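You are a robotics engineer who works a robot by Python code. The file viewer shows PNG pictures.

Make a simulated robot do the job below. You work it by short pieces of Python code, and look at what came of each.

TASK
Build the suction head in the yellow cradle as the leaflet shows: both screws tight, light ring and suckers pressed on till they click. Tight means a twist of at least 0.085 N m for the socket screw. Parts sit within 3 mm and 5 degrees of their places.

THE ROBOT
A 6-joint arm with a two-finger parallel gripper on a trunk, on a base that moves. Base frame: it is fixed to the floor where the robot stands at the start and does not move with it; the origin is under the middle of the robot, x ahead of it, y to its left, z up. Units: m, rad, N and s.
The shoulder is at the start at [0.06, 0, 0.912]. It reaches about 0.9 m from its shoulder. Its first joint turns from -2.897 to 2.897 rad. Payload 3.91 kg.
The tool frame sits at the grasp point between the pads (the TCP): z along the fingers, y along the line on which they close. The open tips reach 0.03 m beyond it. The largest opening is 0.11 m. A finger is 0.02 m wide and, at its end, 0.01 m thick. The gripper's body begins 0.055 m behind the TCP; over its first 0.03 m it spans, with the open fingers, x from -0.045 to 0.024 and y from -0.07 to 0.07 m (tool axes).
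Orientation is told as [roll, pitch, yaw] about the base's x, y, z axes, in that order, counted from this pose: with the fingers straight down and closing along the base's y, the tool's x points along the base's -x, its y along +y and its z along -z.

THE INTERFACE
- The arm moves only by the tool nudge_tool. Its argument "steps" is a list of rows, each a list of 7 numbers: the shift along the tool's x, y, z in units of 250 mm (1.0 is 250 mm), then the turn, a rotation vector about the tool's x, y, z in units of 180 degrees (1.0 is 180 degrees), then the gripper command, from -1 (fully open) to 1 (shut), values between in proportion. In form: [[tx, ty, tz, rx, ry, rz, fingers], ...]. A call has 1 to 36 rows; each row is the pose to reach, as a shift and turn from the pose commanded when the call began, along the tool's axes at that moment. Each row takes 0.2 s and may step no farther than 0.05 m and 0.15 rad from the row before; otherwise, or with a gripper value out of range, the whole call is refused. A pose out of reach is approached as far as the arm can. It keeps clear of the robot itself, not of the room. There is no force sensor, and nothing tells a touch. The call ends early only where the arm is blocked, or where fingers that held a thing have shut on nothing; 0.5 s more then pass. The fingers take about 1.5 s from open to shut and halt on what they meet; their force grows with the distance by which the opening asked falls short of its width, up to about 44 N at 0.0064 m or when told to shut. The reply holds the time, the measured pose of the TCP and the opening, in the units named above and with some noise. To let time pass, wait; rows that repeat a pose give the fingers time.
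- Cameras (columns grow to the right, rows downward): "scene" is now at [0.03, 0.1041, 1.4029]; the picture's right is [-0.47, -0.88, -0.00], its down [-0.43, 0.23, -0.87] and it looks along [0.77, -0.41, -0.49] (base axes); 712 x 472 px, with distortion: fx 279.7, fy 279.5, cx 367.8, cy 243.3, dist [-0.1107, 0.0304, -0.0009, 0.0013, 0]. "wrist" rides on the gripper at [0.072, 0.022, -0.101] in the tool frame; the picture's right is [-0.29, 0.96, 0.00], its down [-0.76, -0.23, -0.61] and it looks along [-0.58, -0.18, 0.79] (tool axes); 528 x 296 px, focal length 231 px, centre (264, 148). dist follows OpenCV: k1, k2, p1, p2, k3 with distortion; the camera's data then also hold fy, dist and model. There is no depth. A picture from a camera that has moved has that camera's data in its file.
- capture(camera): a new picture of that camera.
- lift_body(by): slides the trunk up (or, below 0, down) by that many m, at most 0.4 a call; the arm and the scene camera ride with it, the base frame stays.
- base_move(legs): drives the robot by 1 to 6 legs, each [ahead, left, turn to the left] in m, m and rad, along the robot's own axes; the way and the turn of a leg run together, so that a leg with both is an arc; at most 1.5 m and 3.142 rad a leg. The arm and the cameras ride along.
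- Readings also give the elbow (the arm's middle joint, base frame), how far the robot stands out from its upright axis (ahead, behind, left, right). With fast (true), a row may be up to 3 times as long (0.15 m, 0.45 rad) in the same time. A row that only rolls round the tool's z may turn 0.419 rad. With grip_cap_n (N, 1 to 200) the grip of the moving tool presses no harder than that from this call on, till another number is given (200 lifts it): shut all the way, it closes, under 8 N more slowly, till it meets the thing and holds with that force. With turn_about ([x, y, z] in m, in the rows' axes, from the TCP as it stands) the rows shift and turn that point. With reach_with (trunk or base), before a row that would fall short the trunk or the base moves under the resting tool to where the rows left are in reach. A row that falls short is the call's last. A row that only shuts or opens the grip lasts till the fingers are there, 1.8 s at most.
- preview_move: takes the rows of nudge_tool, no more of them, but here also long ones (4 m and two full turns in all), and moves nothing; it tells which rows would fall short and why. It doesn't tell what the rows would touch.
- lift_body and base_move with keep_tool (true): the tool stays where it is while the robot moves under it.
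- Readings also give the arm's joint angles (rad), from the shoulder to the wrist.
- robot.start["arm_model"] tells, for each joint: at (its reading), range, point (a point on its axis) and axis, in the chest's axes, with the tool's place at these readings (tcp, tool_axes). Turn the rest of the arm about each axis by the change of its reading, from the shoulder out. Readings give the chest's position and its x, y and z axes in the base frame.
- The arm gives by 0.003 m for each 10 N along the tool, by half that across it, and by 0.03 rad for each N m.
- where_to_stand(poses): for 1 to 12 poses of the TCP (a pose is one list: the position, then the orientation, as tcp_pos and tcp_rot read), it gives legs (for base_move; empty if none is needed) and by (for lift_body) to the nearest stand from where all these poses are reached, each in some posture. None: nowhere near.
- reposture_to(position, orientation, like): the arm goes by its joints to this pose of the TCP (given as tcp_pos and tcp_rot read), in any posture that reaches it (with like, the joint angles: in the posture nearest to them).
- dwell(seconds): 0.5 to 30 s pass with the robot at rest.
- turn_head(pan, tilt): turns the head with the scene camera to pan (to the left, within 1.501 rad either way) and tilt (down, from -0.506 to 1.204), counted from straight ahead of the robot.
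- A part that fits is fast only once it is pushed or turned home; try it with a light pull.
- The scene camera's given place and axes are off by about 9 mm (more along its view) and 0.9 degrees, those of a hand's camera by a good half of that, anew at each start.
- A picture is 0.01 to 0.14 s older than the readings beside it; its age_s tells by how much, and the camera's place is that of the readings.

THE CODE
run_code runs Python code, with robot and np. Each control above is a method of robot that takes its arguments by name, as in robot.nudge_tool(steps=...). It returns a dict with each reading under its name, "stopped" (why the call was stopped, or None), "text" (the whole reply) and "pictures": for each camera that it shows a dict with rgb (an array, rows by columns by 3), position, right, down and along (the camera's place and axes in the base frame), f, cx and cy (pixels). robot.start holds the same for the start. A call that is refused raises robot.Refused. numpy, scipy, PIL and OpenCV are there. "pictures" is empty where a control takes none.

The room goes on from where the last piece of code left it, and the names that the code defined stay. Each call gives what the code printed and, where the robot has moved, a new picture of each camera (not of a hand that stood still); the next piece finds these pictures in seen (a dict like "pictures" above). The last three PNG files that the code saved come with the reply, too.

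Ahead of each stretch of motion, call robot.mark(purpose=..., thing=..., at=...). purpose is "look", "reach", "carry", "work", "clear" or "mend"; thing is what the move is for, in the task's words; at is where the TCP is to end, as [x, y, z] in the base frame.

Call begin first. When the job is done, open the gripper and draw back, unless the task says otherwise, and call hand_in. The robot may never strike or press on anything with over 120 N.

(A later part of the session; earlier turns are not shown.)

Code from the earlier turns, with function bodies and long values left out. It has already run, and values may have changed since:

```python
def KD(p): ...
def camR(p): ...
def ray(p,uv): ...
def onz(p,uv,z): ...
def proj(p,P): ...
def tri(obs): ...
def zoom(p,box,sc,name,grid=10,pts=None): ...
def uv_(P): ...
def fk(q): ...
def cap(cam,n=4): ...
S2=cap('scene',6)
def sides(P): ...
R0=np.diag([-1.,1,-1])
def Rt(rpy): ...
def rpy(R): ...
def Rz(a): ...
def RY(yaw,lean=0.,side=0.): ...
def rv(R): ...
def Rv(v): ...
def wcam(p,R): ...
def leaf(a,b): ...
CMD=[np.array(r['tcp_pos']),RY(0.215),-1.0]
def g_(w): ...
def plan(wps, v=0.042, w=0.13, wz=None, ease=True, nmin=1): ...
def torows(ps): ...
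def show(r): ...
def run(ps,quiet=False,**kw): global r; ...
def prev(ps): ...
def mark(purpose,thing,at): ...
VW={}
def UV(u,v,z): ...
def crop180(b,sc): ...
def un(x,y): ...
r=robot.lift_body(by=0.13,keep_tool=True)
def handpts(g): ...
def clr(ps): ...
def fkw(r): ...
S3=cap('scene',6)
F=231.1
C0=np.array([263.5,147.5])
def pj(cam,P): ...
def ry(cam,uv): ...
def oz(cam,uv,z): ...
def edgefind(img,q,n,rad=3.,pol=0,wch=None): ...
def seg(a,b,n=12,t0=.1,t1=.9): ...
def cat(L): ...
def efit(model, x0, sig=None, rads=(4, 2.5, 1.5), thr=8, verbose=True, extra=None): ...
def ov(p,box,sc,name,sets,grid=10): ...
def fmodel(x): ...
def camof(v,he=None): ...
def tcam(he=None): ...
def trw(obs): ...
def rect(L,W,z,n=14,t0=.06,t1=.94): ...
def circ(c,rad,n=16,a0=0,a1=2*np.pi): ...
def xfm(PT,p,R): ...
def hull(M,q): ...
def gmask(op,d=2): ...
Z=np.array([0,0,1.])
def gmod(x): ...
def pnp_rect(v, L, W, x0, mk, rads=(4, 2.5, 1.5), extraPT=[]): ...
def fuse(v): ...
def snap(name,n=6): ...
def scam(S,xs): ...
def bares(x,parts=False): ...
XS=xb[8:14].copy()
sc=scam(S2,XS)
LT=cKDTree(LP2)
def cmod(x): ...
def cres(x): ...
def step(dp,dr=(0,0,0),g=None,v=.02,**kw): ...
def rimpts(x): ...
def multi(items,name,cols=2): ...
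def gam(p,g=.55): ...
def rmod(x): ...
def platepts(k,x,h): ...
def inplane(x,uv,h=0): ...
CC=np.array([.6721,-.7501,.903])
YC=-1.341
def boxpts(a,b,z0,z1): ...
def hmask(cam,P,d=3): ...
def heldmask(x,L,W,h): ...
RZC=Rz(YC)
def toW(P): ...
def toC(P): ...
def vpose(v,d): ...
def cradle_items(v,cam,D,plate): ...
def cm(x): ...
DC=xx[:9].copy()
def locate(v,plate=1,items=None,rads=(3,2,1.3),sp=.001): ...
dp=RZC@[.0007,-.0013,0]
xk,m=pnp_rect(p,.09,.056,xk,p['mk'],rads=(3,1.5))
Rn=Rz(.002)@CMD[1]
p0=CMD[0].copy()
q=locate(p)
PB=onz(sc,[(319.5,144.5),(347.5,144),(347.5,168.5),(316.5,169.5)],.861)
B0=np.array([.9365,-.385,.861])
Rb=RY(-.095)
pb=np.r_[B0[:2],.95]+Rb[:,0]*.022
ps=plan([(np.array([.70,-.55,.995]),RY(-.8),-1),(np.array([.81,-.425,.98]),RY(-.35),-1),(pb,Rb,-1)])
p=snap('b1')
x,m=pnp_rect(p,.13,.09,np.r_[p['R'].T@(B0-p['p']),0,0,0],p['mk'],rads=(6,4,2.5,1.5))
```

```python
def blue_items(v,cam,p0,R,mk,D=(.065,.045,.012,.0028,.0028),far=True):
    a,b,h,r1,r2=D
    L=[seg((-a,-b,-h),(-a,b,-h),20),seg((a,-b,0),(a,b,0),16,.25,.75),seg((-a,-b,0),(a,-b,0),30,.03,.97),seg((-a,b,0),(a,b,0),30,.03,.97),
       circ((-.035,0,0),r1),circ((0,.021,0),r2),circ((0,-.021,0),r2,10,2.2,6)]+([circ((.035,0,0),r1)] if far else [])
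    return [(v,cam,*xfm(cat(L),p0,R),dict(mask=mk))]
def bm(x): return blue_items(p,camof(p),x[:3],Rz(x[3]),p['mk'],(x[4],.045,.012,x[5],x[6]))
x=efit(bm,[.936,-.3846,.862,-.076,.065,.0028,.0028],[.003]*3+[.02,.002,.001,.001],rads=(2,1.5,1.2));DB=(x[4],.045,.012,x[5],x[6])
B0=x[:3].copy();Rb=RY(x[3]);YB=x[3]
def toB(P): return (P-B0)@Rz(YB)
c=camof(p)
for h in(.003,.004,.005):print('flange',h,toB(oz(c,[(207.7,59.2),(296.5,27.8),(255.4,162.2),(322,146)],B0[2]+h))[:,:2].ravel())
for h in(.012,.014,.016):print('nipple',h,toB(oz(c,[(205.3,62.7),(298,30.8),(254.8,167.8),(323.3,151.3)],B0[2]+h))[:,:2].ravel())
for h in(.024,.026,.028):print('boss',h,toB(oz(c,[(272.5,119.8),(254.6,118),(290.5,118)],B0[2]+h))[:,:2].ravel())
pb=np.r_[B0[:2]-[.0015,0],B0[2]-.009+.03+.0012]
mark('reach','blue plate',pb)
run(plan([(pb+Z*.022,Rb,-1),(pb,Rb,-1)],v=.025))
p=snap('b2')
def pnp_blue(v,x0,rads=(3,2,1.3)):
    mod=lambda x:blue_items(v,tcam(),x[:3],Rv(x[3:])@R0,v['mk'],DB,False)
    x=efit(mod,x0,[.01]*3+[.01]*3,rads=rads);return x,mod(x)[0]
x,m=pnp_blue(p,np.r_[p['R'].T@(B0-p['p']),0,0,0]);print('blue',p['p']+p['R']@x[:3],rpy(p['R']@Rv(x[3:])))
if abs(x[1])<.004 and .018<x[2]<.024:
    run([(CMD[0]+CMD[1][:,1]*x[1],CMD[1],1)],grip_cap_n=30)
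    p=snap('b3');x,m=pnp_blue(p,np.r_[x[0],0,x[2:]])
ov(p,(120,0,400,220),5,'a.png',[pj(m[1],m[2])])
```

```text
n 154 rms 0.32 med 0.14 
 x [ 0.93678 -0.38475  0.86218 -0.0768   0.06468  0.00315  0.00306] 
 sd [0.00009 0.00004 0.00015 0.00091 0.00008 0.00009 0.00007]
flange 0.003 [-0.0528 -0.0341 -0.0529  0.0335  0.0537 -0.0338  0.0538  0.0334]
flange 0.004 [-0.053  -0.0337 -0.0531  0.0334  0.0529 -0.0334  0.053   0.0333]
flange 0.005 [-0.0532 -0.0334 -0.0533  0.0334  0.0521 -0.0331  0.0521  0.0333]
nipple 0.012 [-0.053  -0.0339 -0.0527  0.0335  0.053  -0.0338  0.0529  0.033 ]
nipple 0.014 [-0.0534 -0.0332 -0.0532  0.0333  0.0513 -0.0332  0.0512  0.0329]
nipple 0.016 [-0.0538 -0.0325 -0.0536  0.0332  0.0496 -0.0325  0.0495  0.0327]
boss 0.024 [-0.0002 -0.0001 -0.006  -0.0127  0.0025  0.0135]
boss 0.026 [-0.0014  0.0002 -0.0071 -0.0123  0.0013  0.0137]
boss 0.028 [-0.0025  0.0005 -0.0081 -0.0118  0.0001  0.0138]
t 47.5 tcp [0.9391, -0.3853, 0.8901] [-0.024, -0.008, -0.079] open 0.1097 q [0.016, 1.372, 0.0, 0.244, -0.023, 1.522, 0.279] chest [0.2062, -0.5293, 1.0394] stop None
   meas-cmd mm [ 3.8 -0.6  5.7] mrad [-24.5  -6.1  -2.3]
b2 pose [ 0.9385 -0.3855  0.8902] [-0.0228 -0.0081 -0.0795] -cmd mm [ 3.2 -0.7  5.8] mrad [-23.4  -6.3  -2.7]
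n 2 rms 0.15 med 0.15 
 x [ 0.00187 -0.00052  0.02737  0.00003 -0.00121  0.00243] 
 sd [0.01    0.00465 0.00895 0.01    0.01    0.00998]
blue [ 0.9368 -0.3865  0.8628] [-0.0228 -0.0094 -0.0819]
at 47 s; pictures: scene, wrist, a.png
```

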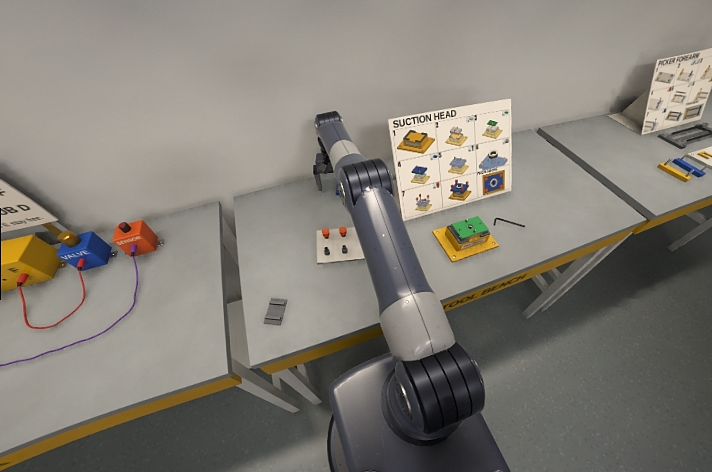

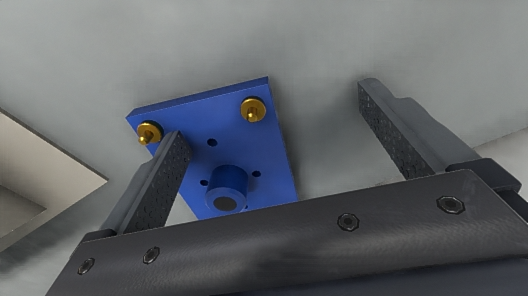

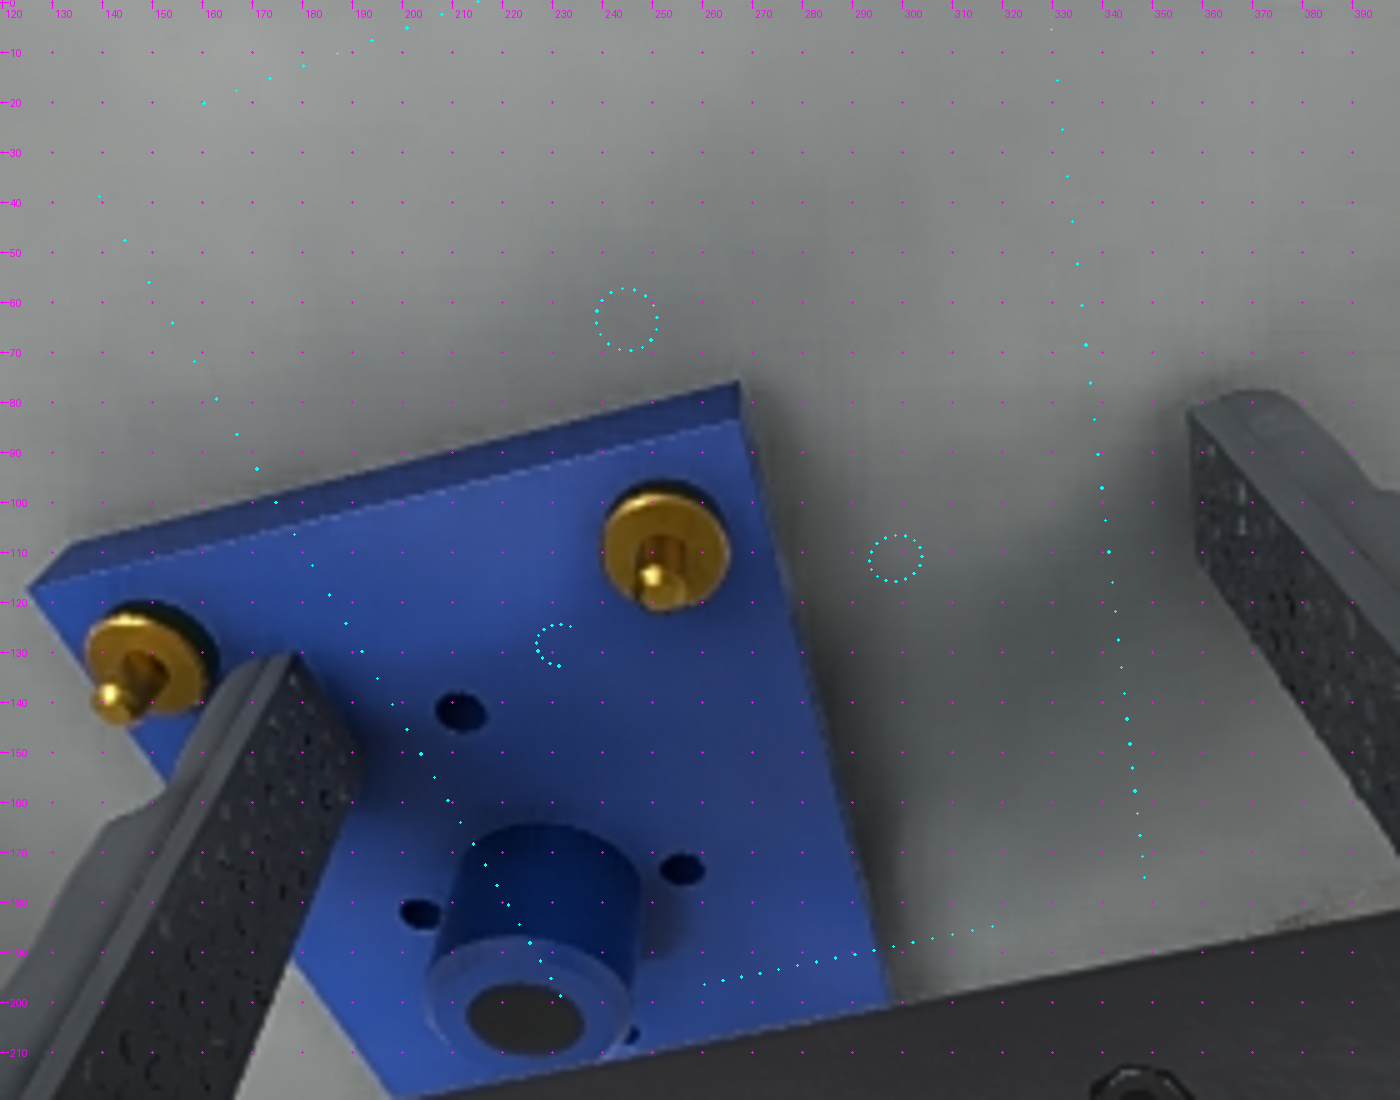

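```python
c=camof(p)
H=oz(c,[(211.7,142),(203.5,182.2),(256,173.4)],B0[2]);print(H);B1=(H[1]+H[2])/2;d=B1-H[0];yb1=np.arctan2(d[1],d[0])
def bm(x): return blue_items(p,camof(p),x[:3],Rz(x[3]),p['mk'],DB,False)
x=efit(bm,[*B1,yb1],[.003]*3+[.03],rads=(4,2,1.2));B1=x[:3].copy();yb1=x[3];print(B1-B0,uv_(B1))
print('corners',uv_(boxpts(.065,.045,0,0)[::2]@Rz(yb1).T+B1))
print('foot corner',oz(c,[(108,180)],.851),oz(camof(VW['b1']),[(150,158)],.851))
print('back edge',uv_(oz(c,[(528,125),(465,149)],.85)),uv_(oz(camof(VW['b1']),[(528,78),(300,182)],.85)))
S4=cap('scene',4)
multi([(S3,(240,90,560,350),3),(S4,(240,90,560,350),3)],'a.png')
sh=np.array(r['chest position'])+.06*np.array(r['chest axes'][0]);print('reach',np.linalg.norm(B1+Z*(.021+.205)-sh))
```

```text
[[ 0.9404 -0.4248  0.8622]
 [ 0.9715 -0.4494  0.8622]
 [ 0.9768 -0.4086  0.8622]]
n 97 rms 0.33 med 0.13 
 x [ 0.9753  -0.42934  0.86135 -0.12091] 
 sd [0.00006 0.00006 0.00011 0.00111]
[ 0.0385 -0.0446 -0.0008] [[0.402  0.5318 0.8613]]
corners [[0.4231 0.4556 0.8613]
 [0.3381 0.4852 0.8613]
 [0.466  0.5783 0.8613]
 [0.381  0.608  0.8613]]
foot corner [[ 0.9512 -0.5314  0.851 ]] [[ 0.9505 -0.5308  0.851 ]]
back edge [[0.2131 0.6072 0.85  ]
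 [0.2494 0.6077 0.85  ]] [[0.1622 0.6097 0.85  ]
 [0.3811 0.6102 0.85  ]]
reach 0.7174189884053956
at 47 s; pictures: a.png
```

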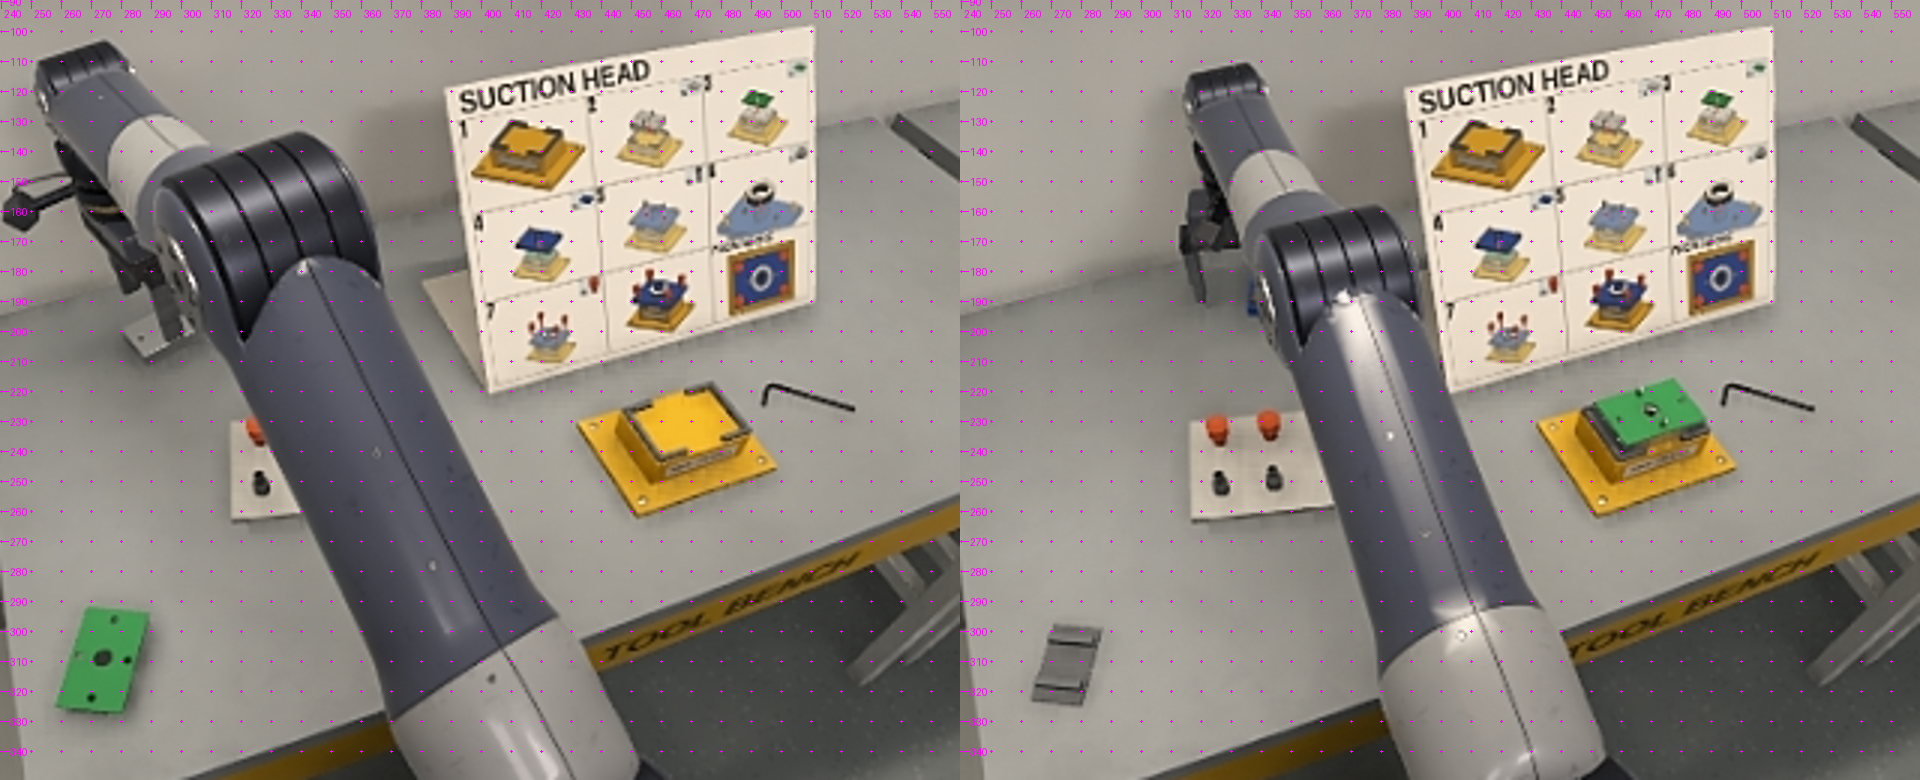

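```python
LB=.06;Rb=RY(yb1,LB)
tip=B1+Rz(yb1)@[-.020,0,0];tip[2]=.862-.0085
pb=tip-Rb[:,2]*.03+[-.002,0,.0012]
ps=plan([(CMD[0]+[-.003,-.003,.026],RY(-.085,.02),-1),(pb+[-.002,.003,.026],Rb,-1),(pb,Rb,-1)],v=.02)
print(clr(ps).min());prev(ps)
mark('mend','blue plate',pb);run(ps)
p=snap('b2')
x,m=pnp_blue(p,np.r_[p['R'].T@(B1-p['p']),rv(p['R'].T@RY(yb1))]);print('blue',p['p']+p['R']@x[:3],rpy(p['R']@Rv(x[3:])))
if efit.obs[0][2].sum()>60 and abs(x[1])<.004 and abs(p['p'][2]-CMD[0][2]+.001)<.0022:
    mark('reach','blue plate',pb)
    run([(CMD[0]+CMD[1][:,1]*x[1],CMD[1],1)],grip_cap_n=40)
    p=snap('b3');x,m=pnp_blue(p,np.r_[x[0],0,x[2:]])
ov(p,(120,0,400,220),5,'a.png',[pj(m[1],m[2])])
```

```text
0.08375559209840033
every row is in reach
t 49.2 tcp [0.9533, -0.428, 0.8827] [-0.006, -0.059, -0.119] open 0.1097 q [0.08, 1.358, 0.0, 0.293, -0.019, 1.433, 0.255] chest [0.2071, -0.5285, 1.0393] stop None
   meas-cmd mm [ 1.6 -1.3 -1.9] mrad [-5.8  1.7  1.6]
b2 pose [ 0.9534 -0.4274  0.8831] [-0.0053 -0.0585 -0.1191] -cmd mm [ 1.8 -0.7 -1.5] mrad [-5.1  2.1  1.5]
n 113 rms 0.33 med 0.15 
 x [-0.0201   0.0002   0.02272 -0.00627  0.06612  0.00187] 
 sd [0.00004 0.00004 0.00009 0.00264 0.0022  0.00079]
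blue [ 0.9747 -0.4299  0.8616] [ 0.001   0.0076 -0.1211]
t 50.5 tcp [0.9541, -0.428, 0.8834] [-0.006, -0.059, -0.119] open 0.0915 q [0.08, 1.363, 0.0, 0.283, -0.019, 1.438, 0.255] chest [0.207, -0.5285, 1.0393] stop None
   meas-cmd mm [ 2.4 -1.5 -1.2] mrad [-5.8  1.7  1.6]
b3 pose [ 0.9546 -0.4274  0.8831] [-0.0051 -0.0582 -0.1197] -cmd mm [ 2.9 -0.9 -1.6] mrad [-4.8  2.4  1. ]
n 103 rms 0.34 med 0.15 
 x [-0.01916  0.00004  0.02296 -0.01072  0.06564  0.00277] 
 sd [0.00004 0.00005 0.00009 0.00274 0.00211 0.00079]
at 51 s; pictures: scene, wrist, a.png
```

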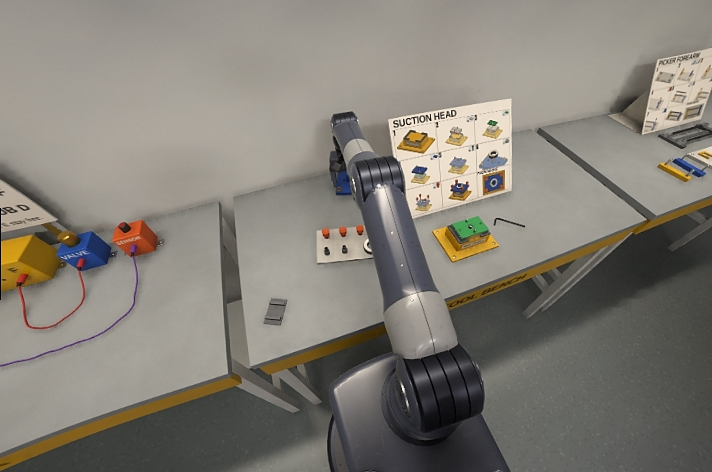

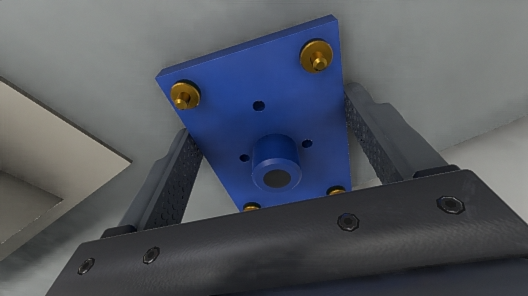

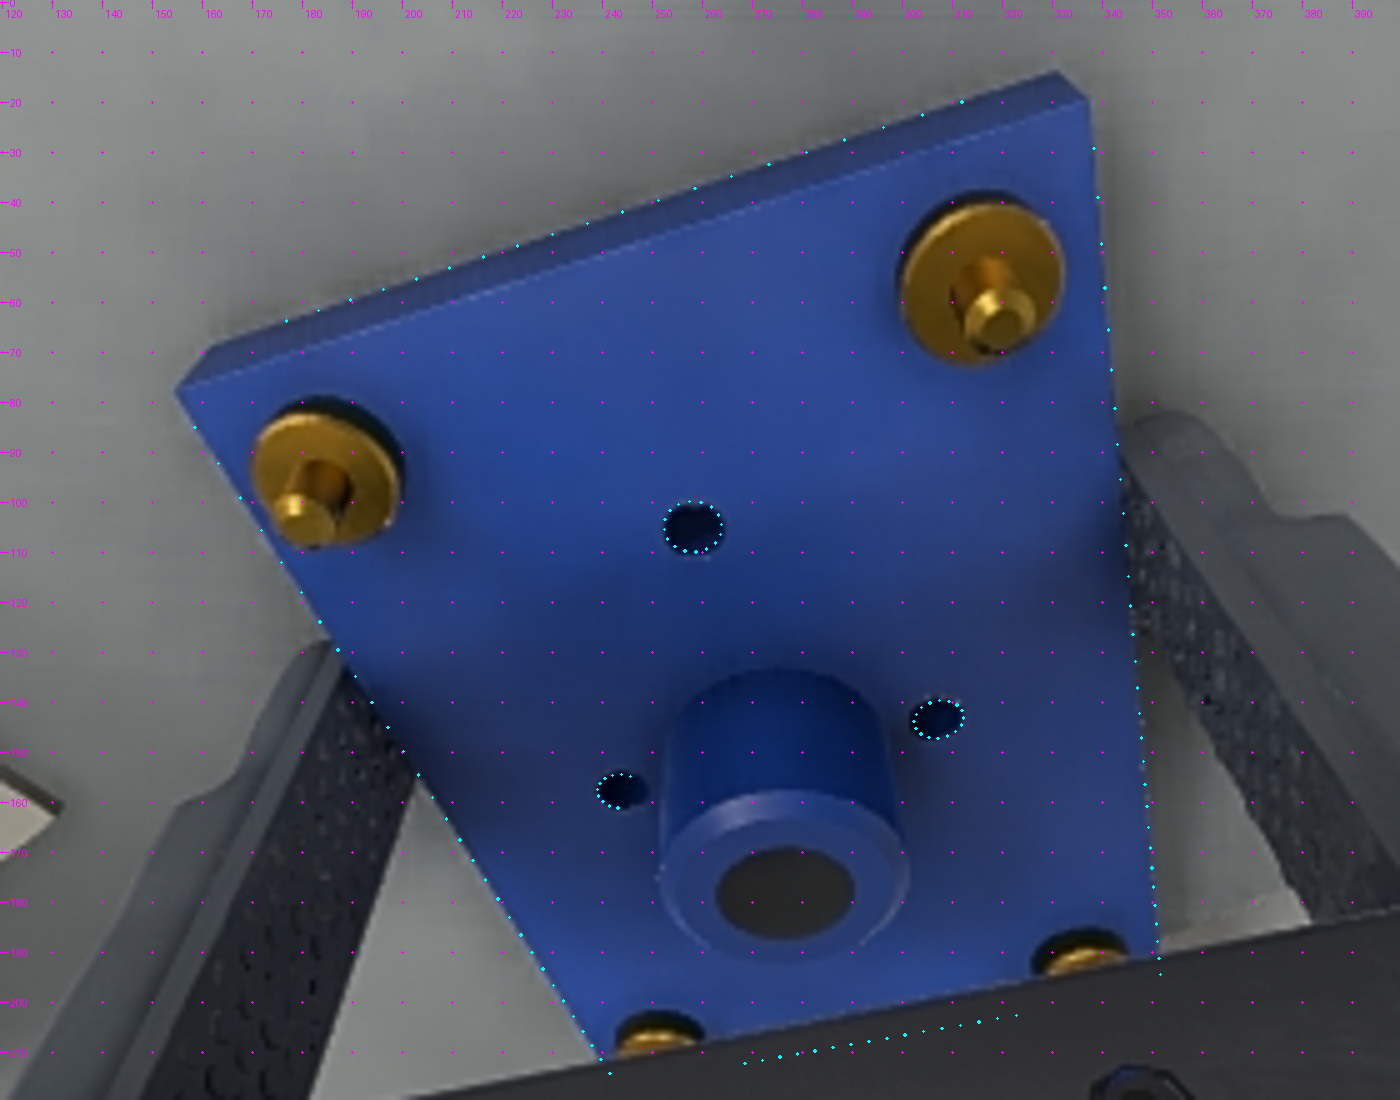

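```python
xB=x.copy()
def opening_vis(v,w0):
    def mod(x): return [(v,tcam(),*cat([seg((.0096,sg*x[0]/2+x[1],.018),(.0096,sg*x[0]/2+x[1],-.03),20) for sg in(-1,1)]))]
    return efit(mod,[w0,0],[.003,.003],rads=(3,1.5),thr=4,verbose=False)
print(opening_vis(p,.09),opening_vis(VW['k3'],.056),opening_vis(VW['b1'],.11))
RB=RY(YC,LB)
pc=CC+Z*(.014+.012+.007)-RB@xB[:3]+[-.0015,.0003,.0005]
ps=plan([(CMD[0]+[-.022,0,.035],Rb,1),(np.array([.80,-.43,.975]),RY(-.4,LB),1),(np.array([.66,-.55,.99]),RY(-1.0,LB),1),(pc+[-.008,.025,.024],RB,1),(pc,RB,1)],v=.036)
BP=boxpts(.065,.045,0,-.012)@(Rv(xB[3:])@R0).T+xB[:3]
print(clr(ps).min(),min(LT.query(BP@R.T+p_)[0].min() for p_,R,g in ps),len(ps))
mark('carry','blue plate',pc);run(ps)
p=snap('b4');xB,m=pnp_blue(p,xB);p['hm']=heldmask(xB,.13,.09,.012);q=locate(p,0)
print('blue in cradle',toC(q['p']+q['R']@xB[:3]),rpy(q['R']@Rv(xB[3:]))-[0,0,YC])
ov(p,(100,0,400,220),5,'a.png',[pj(m[1],m[2]),p['pts']])
```

```text
[ 0.0917 -0.    ] [ 0.0554 -0.0006] [ 0.1097 -0.    ]
0.050282962806584945 0.04722741257883697 18
t 55.3 tcp [0.6679, -0.7297, 0.9578] [-0.003, -0.063, -1.339] open 0.0915 q [0.679, 0.578, 0.0, 1.531, -0.058, 0.995, 0.906] chest [0.206, -0.5307, 1.04] stop None
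   meas-cmd mm [ 2.   0.1 -0.5] mrad [-3.6  2.2  1.8]
b4 pose [ 0.6669 -0.7295  0.958 ] [-0.002  -0.0611 -1.3402] -cmd mm [ 1.1  0.3 -0.3] mrad [-1.6  1.7  0.7]
n 103 rms 0.34 med 0.15 
 x [-0.01914  0.00004  0.02311 -0.00846  0.06561  0.00286] 
 sd [0.00004 0.00004 0.00009 0.00269 0.00212 0.00079]
  loc d mm [-0.2 -0.2 -0.1 -0.   0.  -0.1] n 12 med 0.09
blue in cradle [-0.0005 -0.0006  0.033 ] [ 0.0065  0.0044 -0.002 ]
at 55 s; pictures: scene, wrist, a.png
```

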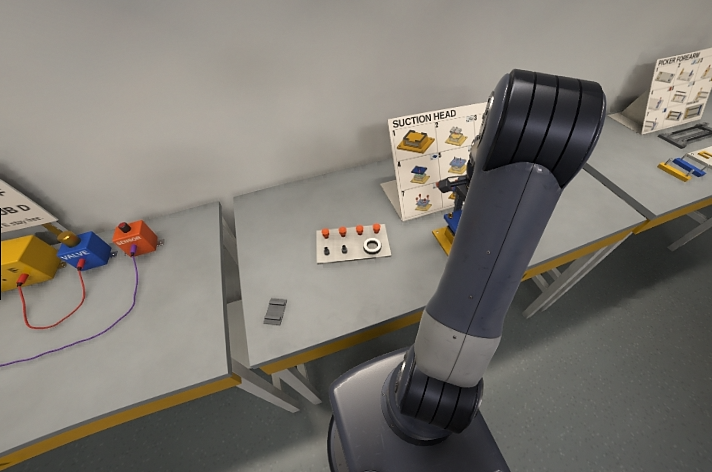

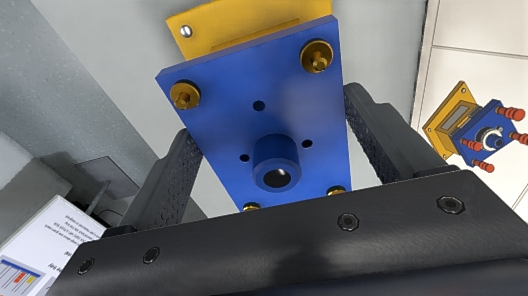

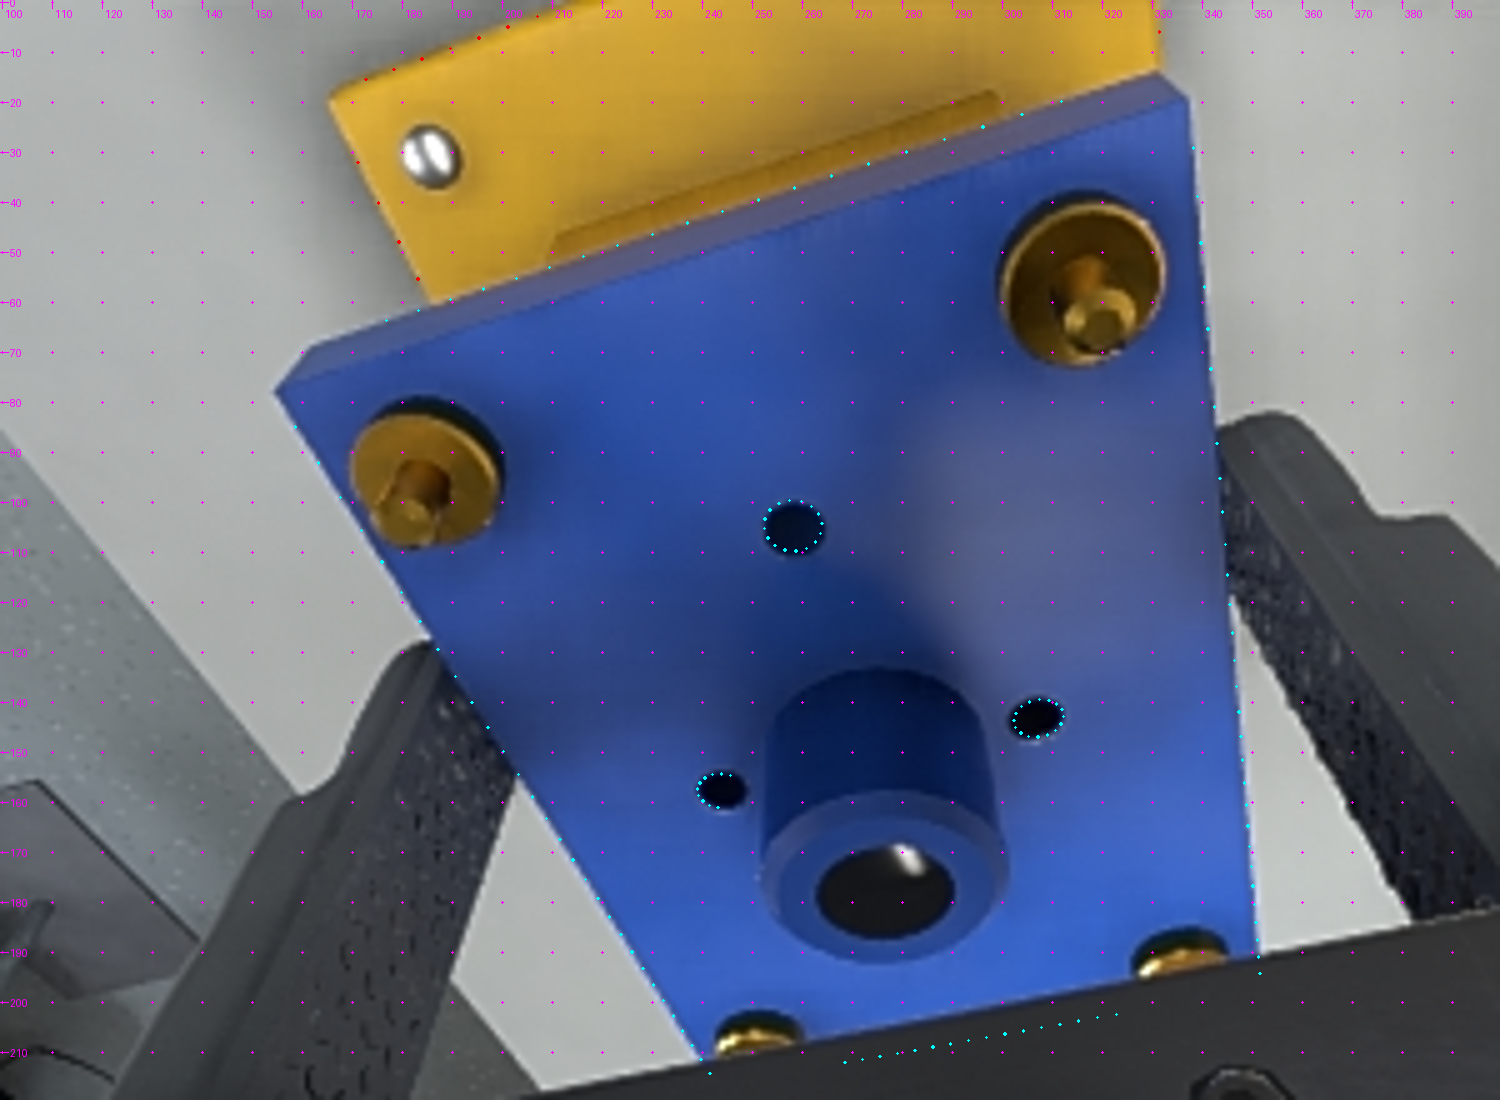

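```python
def blue_items(v,cam,p0,R,mk,D,far=True):
    a,b,h,r1,r2,nx,ny,fr,fh=D
    L=[seg((-a,-b,-h),(-a,b,-h),20),seg((a,-b,0),(a,b,0),16,.25,.75),seg((-a,-b,0),(a,-b,0),30,.03,.97),seg((-a,b,0),(a,b,0),30,.03,.97),
       circ((-.035,0,0),r1,24),circ((0,.021,0),r2,24),circ((0,-.021,0),r2,24)]+([circ((.035,0,0),r1,24)] if far else [])
    FL=[circ((sx*nx,sy*ny,fh),fr,20) for sx in((-1,1) if far else(-1,)) for sy in(-1,1)]
    return [(v,cam,*xfm(cat(L),p0,R),dict(mask=mk)),(v,cam,*xfm(cat(FL),p0,R),dict(mask=mk,wch=(-1,0,0)))]+([] if far else [(v,cam,*xfm(seg((-a,-b,0),(-a,b,0),20),p0,R),dict(mask=mk))])
def bm(x):
    return blue_items(VW['b1'],tcam(),x[9:12],Rv(x[12:15])@R0,VW['b1']['mk'],x[:9])+blue_items(VW['b4'],tcam(),x[15:18],Rv(x[18:21])@R0,VW['b4']['mk'],x[:9],False)
v=VW['b1']
x=efit(bm,np.r_[.0648,.045,.012,.0031,.0031,.053,.0335,.008,.004,v['R'].T@(B0-v['p']),rv(v['R'].T@RY(YB)),xB],[.002]*9+[.01]*3+[.004]*3+[.01]*3+[.004]*3,rads=(2,1.5,1.2),thr=6)
DB=x[:9].copy();xB=x[15:21].copy();print('b1',v['p']+v['R']@x[9:12])
m=bm(x)[2:];ov(p,(100,0,400,220),5,'a.png',[np.vstack([pj(a[1],a[2]) for a in m])])
# bolt and block foot as further landmarks
for k,uv in(('k4',(171.1,10.6)),('k5',(168.2,11.9)),('c3',(155.4,10.2))):
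    v=VW[k];qq=locate(v,0 if k=='c3' else 1);print(k,toC(oz(camof(qq),uv,CC[2]-.048)))
print('b4',toC(oz(camof(q),(185.7,30.9),CC[2]-.048)),toC(oz(camof(q),[(165,19.3),(210.7,46.5),(298.3,17.3),(332,12),(186,59.5)],CC[2]-.0499)))
print('blue in cradle',toC(q['p']+q['R']@xB[:3]),rpy(q['R']@Rv(xB[3:]))-[0,0,YC])
```

```text
n 460 rms 0.22 med 0.10 
 x [ 0.06591  0.04581  0.01144  0.00332  0.00325  0.05395  0.03405  0.00748  0.00428 -0.0208  -0.00034  0.08893 -0.01022  0.0084  -0.02086 -0.02058
 -0.00029  0.02509 -0.00809  0.06274  0.00274] 
 sd [0.00008 0.00006 0.00021 0.00003 0.00003 0.00007 0.00006 0.00003 0.00011 0.0001  0.00004 0.00023 0.00244 0.00173 0.0006  0.0001  0.00004 0.00015
 0.00162 0.00166 0.00058]
b1 [ 0.9382 -0.3853  0.8593]
  loc d mm [ 0.9 -0.5 -0.4 -0.3  1.1  0.8] n 98 med 0.17
k4 [[-0.0681 -0.0484 -0.048 ]]
  loc d mm [ 0.6 -0.  -0.4 -0.6  0.4  0.5] n 94 med 0.19
k5 [[-0.068  -0.0483 -0.048 ]]
  loc d mm [-0.2 -0.2 -0.3 -0.3  0.2 -0.2] n 75 med 0.19
c3 [[-0.0681 -0.0484 -0.048 ]]
b4 [[-0.068  -0.0483 -0.048 ]] [[-0.0793 -0.0597 -0.0499]
 [-0.0516 -0.0356 -0.0499]
 [-0.0515  0.0357 -0.0499]
 [-0.0477  0.0602 -0.0499]
 [-0.0482 -0.0595 -0.0499]]
blue in cradle [ 0.001  -0.0009  0.0311] [ 0.0061  0.0016 -0.0019]
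at 55 s; pictures: a.png
```

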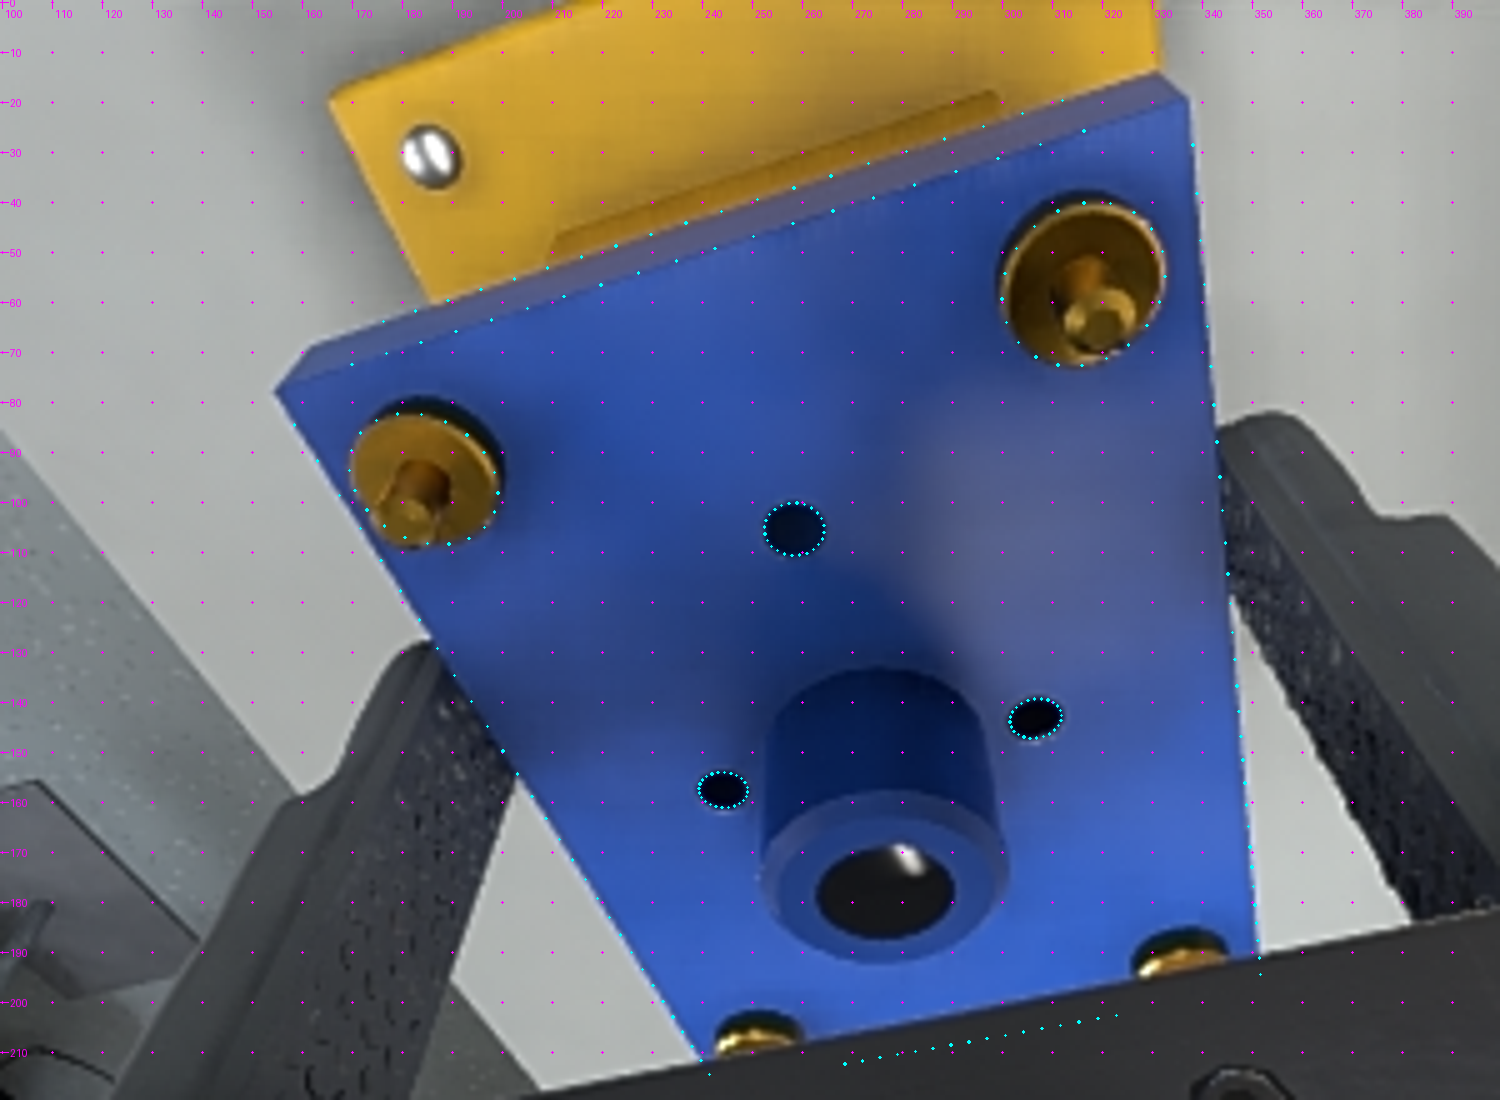

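```python
DB[:3]=[.066,.046,.012];DB[5:7]=[.054,.034]
def pnp_blue(v,x0,rads=(2,1.3),far=False):
    mod=lambda x:blue_items(v,tcam(),x[:3],Rv(x[3:])@R0,v['mk'],DB,far)
    x=efit(mod,x0,[.01]*3+[.005]*3,rads=rads,thr=6,verbose=False);return x,mod(x)[0]
def base_items(v,cam):
    mk=v['mk']|v.get('hm',0);A,B,zb=.0797,.060,-.0499
    return [(v,cam,*xfm(cat([seg((-A,-B,zb),(-A,B,zb),50,.01,.99),seg((-A,-B,zb),(0,-B,zb),40,.02,1),seg((-A,B,zb),(0,B,zb),50,.02,1),circ((-.0683,-.0484,-.048),.0049,16)]),toW([.0002,0,0]),Rz(YC+DC[8])),dict(mask=mk))]
def chk(name):
    global p,q,xB
    p=snap(name) if name not in VW else VW[name];xB,m=pnp_blue(p,xB);p['hm']=heldmask(xB,.132,.092,.012);q=locate(p,items=base_items)
    e=toC(q['p']+q['R']@xB[:3]);a=rpy(q['R']@Rv(xB[3:]))-[0,0,YC];print('in hand',xB,'\nblue in cradle mm',np.round(e*1e3,2),a);return e,a
e,a=chk('b4')
dp=-RZC@[e[0],e[1],0];p0=CMD[0].copy();Rn=Rz(-a[2])@CMD[1]
mark('carry','blue plate',p0+dp-Z*(e[2]-.014))
run([(p0+dp*f-Z*h,Rn,1) for f,h in((.8,.002),(1,.0042))])
e,a=chk('b5')
```

```text
loc d mm [-0.2 -0.5 -0.6 -0.1 -0.  -0.5] n 43 med 0.13
in hand [-0.0208 -0.0004  0.0254 -0.0087  0.0613  0.0026] 
blue in cradle mm [ 1.55 -1.09 30.34] [ 0.0067  0.     -0.0022]
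t 56.1 tcp [0.6684, -0.7291, 0.9537] [-0.003, -0.063, -1.339] open 0.0915 q [0.675, 0.586, 0.0, 1.534, -0.058, 0.984, 0.909] chest [0.2061, -0.5308, 1.04] stop None
   meas-cmd mm [ 1.8 -1.  -0.4] mrad [-3.6  2.2 -0.4]
b5 pose [ 0.6682 -0.7288  0.9538] [-0.0025 -0.0614 -1.3391] -cmd mm [ 1.6 -0.7 -0.3] mrad [-1.9  2.1 -0.5]
  loc d mm [-0.5  0.1 -1.3 -0.  -0.  -0.5] n 44 med 0.10
in hand [-0.0208 -0.0004  0.0254 -0.0082  0.0607  0.0025] 
blue in cradle mm [ 0.5   0.26 25.47] [ 0.0059 -0.0007 -0.001 ]
at 56 s; pictures: scene, wrist
```

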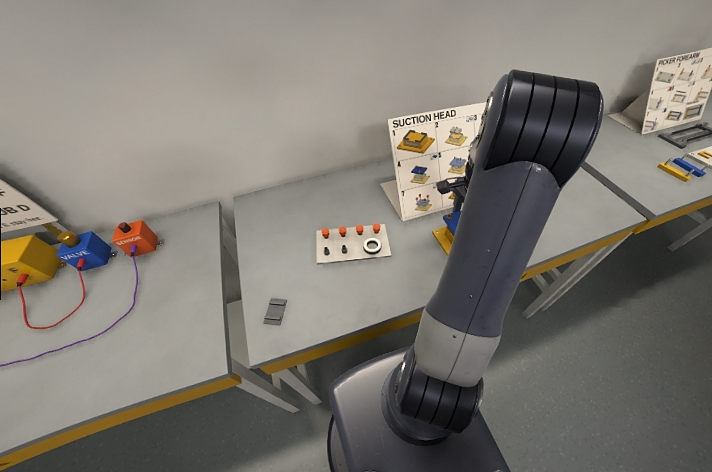

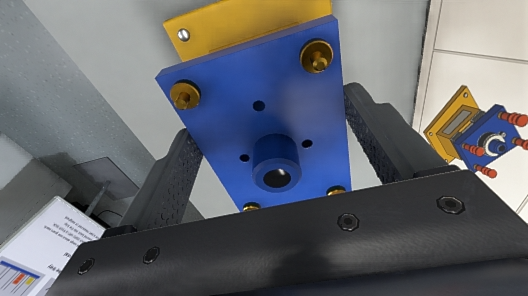

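```python
dp=-RZC@[e[0]*.8,e[1]*.5,0];p0=CMD[0].copy();Rn=CMD[1]
run([(p0+dp-Z*h,Rn,1) for h in(.0015,.004,.006)])
e,a=chk('b6')
if e[2]<.0215:
    p0=CMD[0].copy();h=e[2]-.014+.0012
    run([(p0-Z*h*f,Rn,1) for f in(.5,1)]);e,a=chk('b7')
zoom(p,(100,0,400,220),5,'a.png',0)
```

```text
t 56.8 tcp [0.6686, -0.7278, 0.9487] [-0.005, -0.063, -1.339] open 0.0915 q [0.674, 0.595, 0.0, 1.539, -0.059, 0.97, 0.913] chest [0.2061, -0.5308, 1.0399] stop None
   meas-cmd mm [ 2.2 -0.1  0.6] mrad [-4.1  4.2 -0.5]
b6 pose [ 0.6683 -0.7281  0.9486] [-0.003  -0.0613 -1.3398] -cmd mm [ 1.9 -0.3  0.6] mrad [-1.9  2.6 -1.2]
  loc d mm [-0.1  0.1 -1.   0.  -0.1 -0.2] n 41 med 0.14
in hand [-0.0208 -0.0003  0.0254 -0.0083  0.0603  0.0023] 
blue in cradle mm [-0.12  0.84 20.56] [ 0.0055 -0.001  -0.0012]
t 57.6 tcp [0.6681, -0.7277, 0.9419] [-0.007, -0.06, -1.338] open 0.0915 q [0.674, 0.606, 0.0, 1.545, -0.059, 0.956, 0.915] chest [0.2059, -0.5306, 1.0402] stop None
   meas-cmd mm [1.7 0.  1.6] mrad [-1.6  6.8  0.4]
b7 pose [ 0.6679 -0.7274  0.942 ] [-0.0053 -0.0597 -1.34  ] -cmd mm [1.5 0.3 1.7] mrad [-0.9  5.2 -1.5]
  loc d mm [ 0.  -0.5 -0.5 -0.1 -0.   0. ] n 47 med 0.11
in hand [-0.0208 -0.0004  0.0254 -0.0084  0.0618  0.0027] 
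blue in cradle mm [-0.25  0.5  14.44] [ 0.0032  0.002  -0.0017]
at 58 s; pictures: scene, wrist, a.png
```

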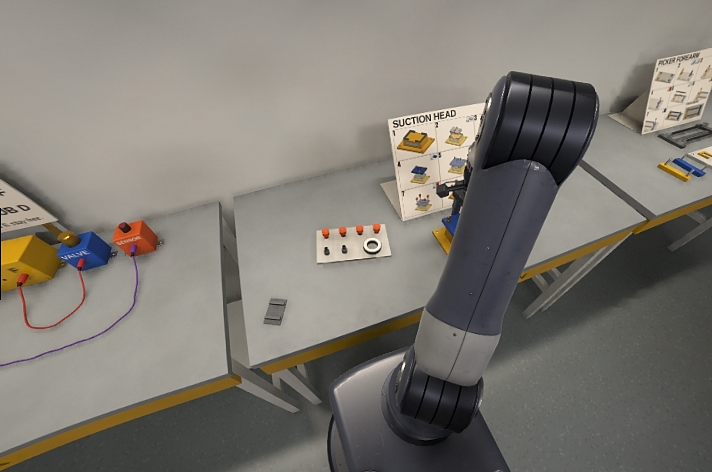

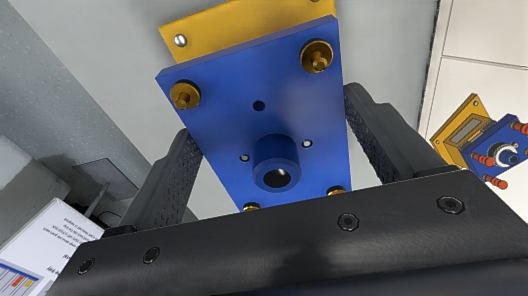

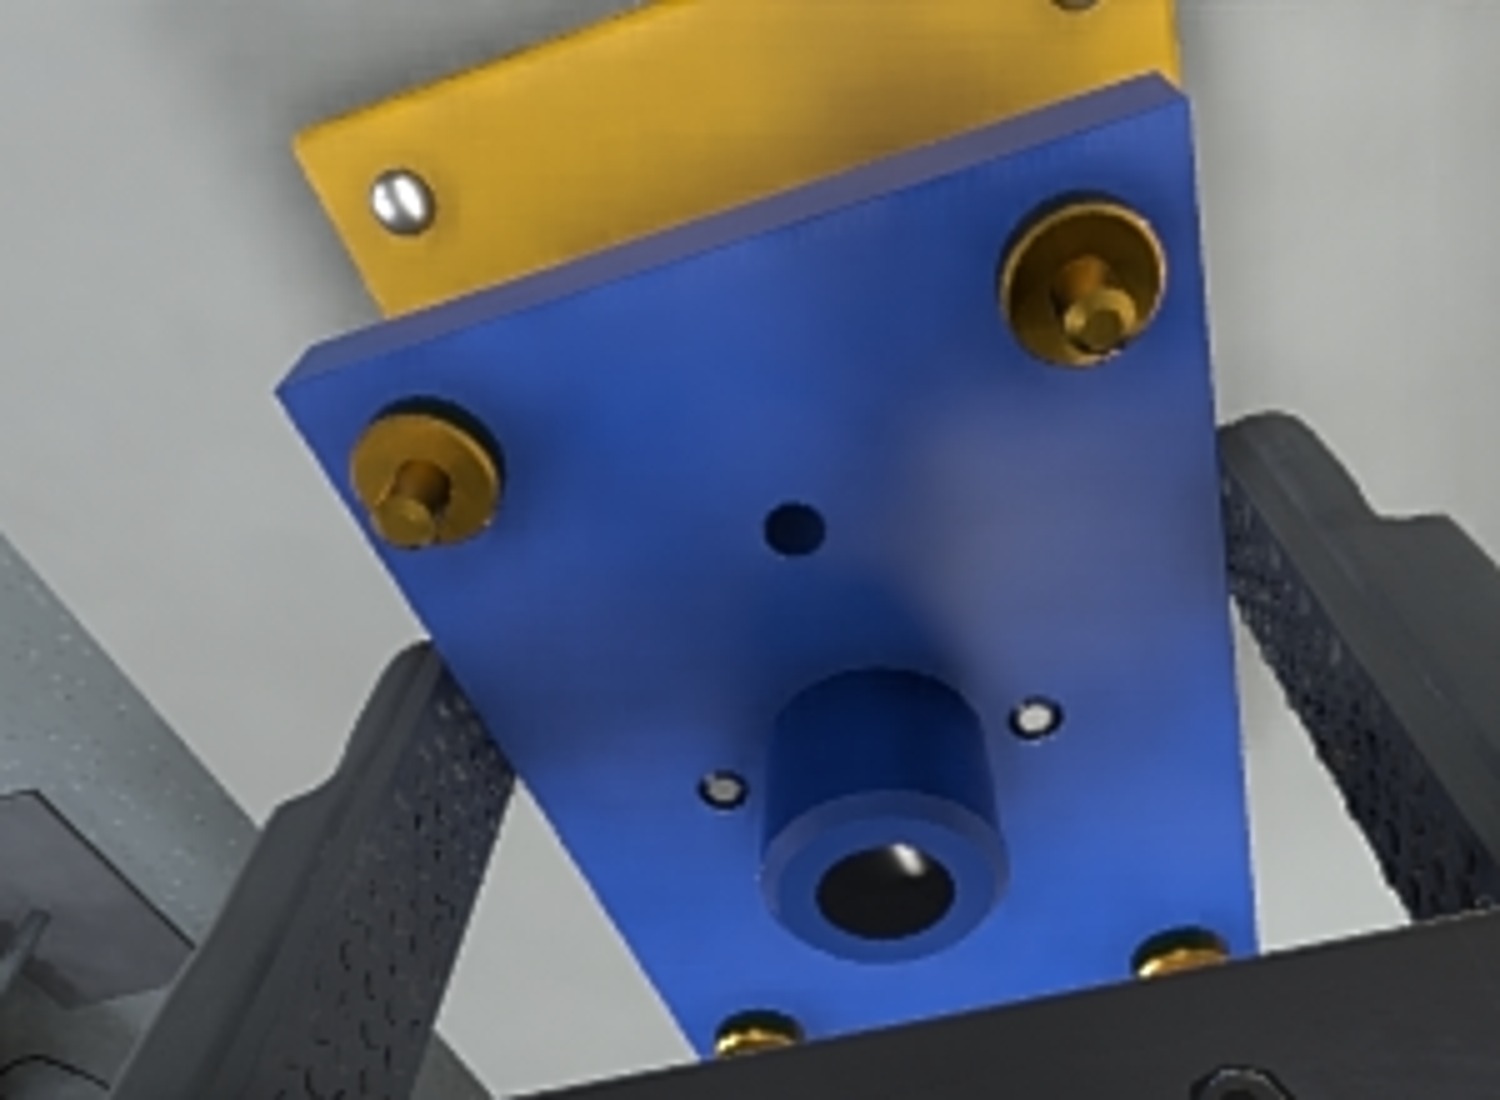

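```python
tc=tcam()
def onx(uv,x0):
    d=ry(tc,uv);return tc[0]+d*((x0-tc[0][0])/d[:,0])[:,None]
print('left finger near-face outer edge');print(onx([(178.3,129.6),(170,131.5),(165,135.5),(158.5,146),(152.5,158),(147,160.5),(139.5,164.5),(125,190),(107,220)],.0096)+[0,.055,0])
print('right');print(onx([(357.3,81),(366,78),(371,77.3),(378,79.5),(386,87),(394.5,96.5),(402,97.5),(411,97),(420,105),(445,127),(481,157)],.0096)-[0,.055,0])
sc=scam(S2,XS);g=camof(VW['g1'])
def asP(c): return dict(position=c[0],right=c[1][:,0],down=c[1][:,1],along=c[1][:,2],f=F,cx=C0[0],cy=C0[1])
for a,b in(((317.8,215.8),(55,136)),((338.7,214),(68.8,172.8)),((318,198.3),(122.3,150)),((337.4,196.6),(127.3,184.3))): print(tri([(sc,a),(asP(g),b)]))
multi([(gam(VW['g1']),(42,110,98,182),12),(gam(VW['w2'],.7),(340,60,490,190),6)],'a.png')
zoom(gam(VW['w2'],.7),(80,120,200,245),8,'b.png')
```

```text
left finger near-face outer edge
[[ 0.0096 -0.0001  0.0299]
 [ 0.0096 -0.0062  0.0305]
 [ 0.0096 -0.0084  0.0269]
 [ 0.0096 -0.0085  0.0159]
 [ 0.0096 -0.0076  0.0044]
 [ 0.0096 -0.0105  0.0033]
 [ 0.0096 -0.0143  0.0012]
 [ 0.0096 -0.0129 -0.0177]
 [ 0.0096 -0.0122 -0.0346]]
right
[[ 0.0096 -0.      0.0295]
 [ 0.0096  0.0048  0.0302]
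 [ 0.0096  0.0072  0.0294]
 [ 0.0096  0.0091  0.0248]
 [ 0.0096  0.0091  0.0148]
 [ 0.0096  0.0085  0.0043]
 [ 0.0096  0.0107  0.0019]
 [ 0.0096  0.0137  0.0005]
 [ 0.0096  0.0136 -0.0071]
 [ 0.0096  0.0134 -0.024 ]
 [ 0.0096  0.0136 -0.0407]]
(array([ 0.6699, -0.34  ,  0.8808]), [array([ 0.1, -0. ]), array([-0.1, -0.2])])
(array([ 0.6696, -0.3901,  0.8797]), [array([-0.,  0.]), array([0. , 0.1])])
(array([ 0.7297, -0.3411,  0.8822]), [array([-0.1,  0.1]), array([0.1, 0.3])])
(array([ 0.7293, -0.3905,  0.8818]), [array([-0.,  0.]), array([0. , 0.1])])
at 58 s; pictures: a.png, b.png
```

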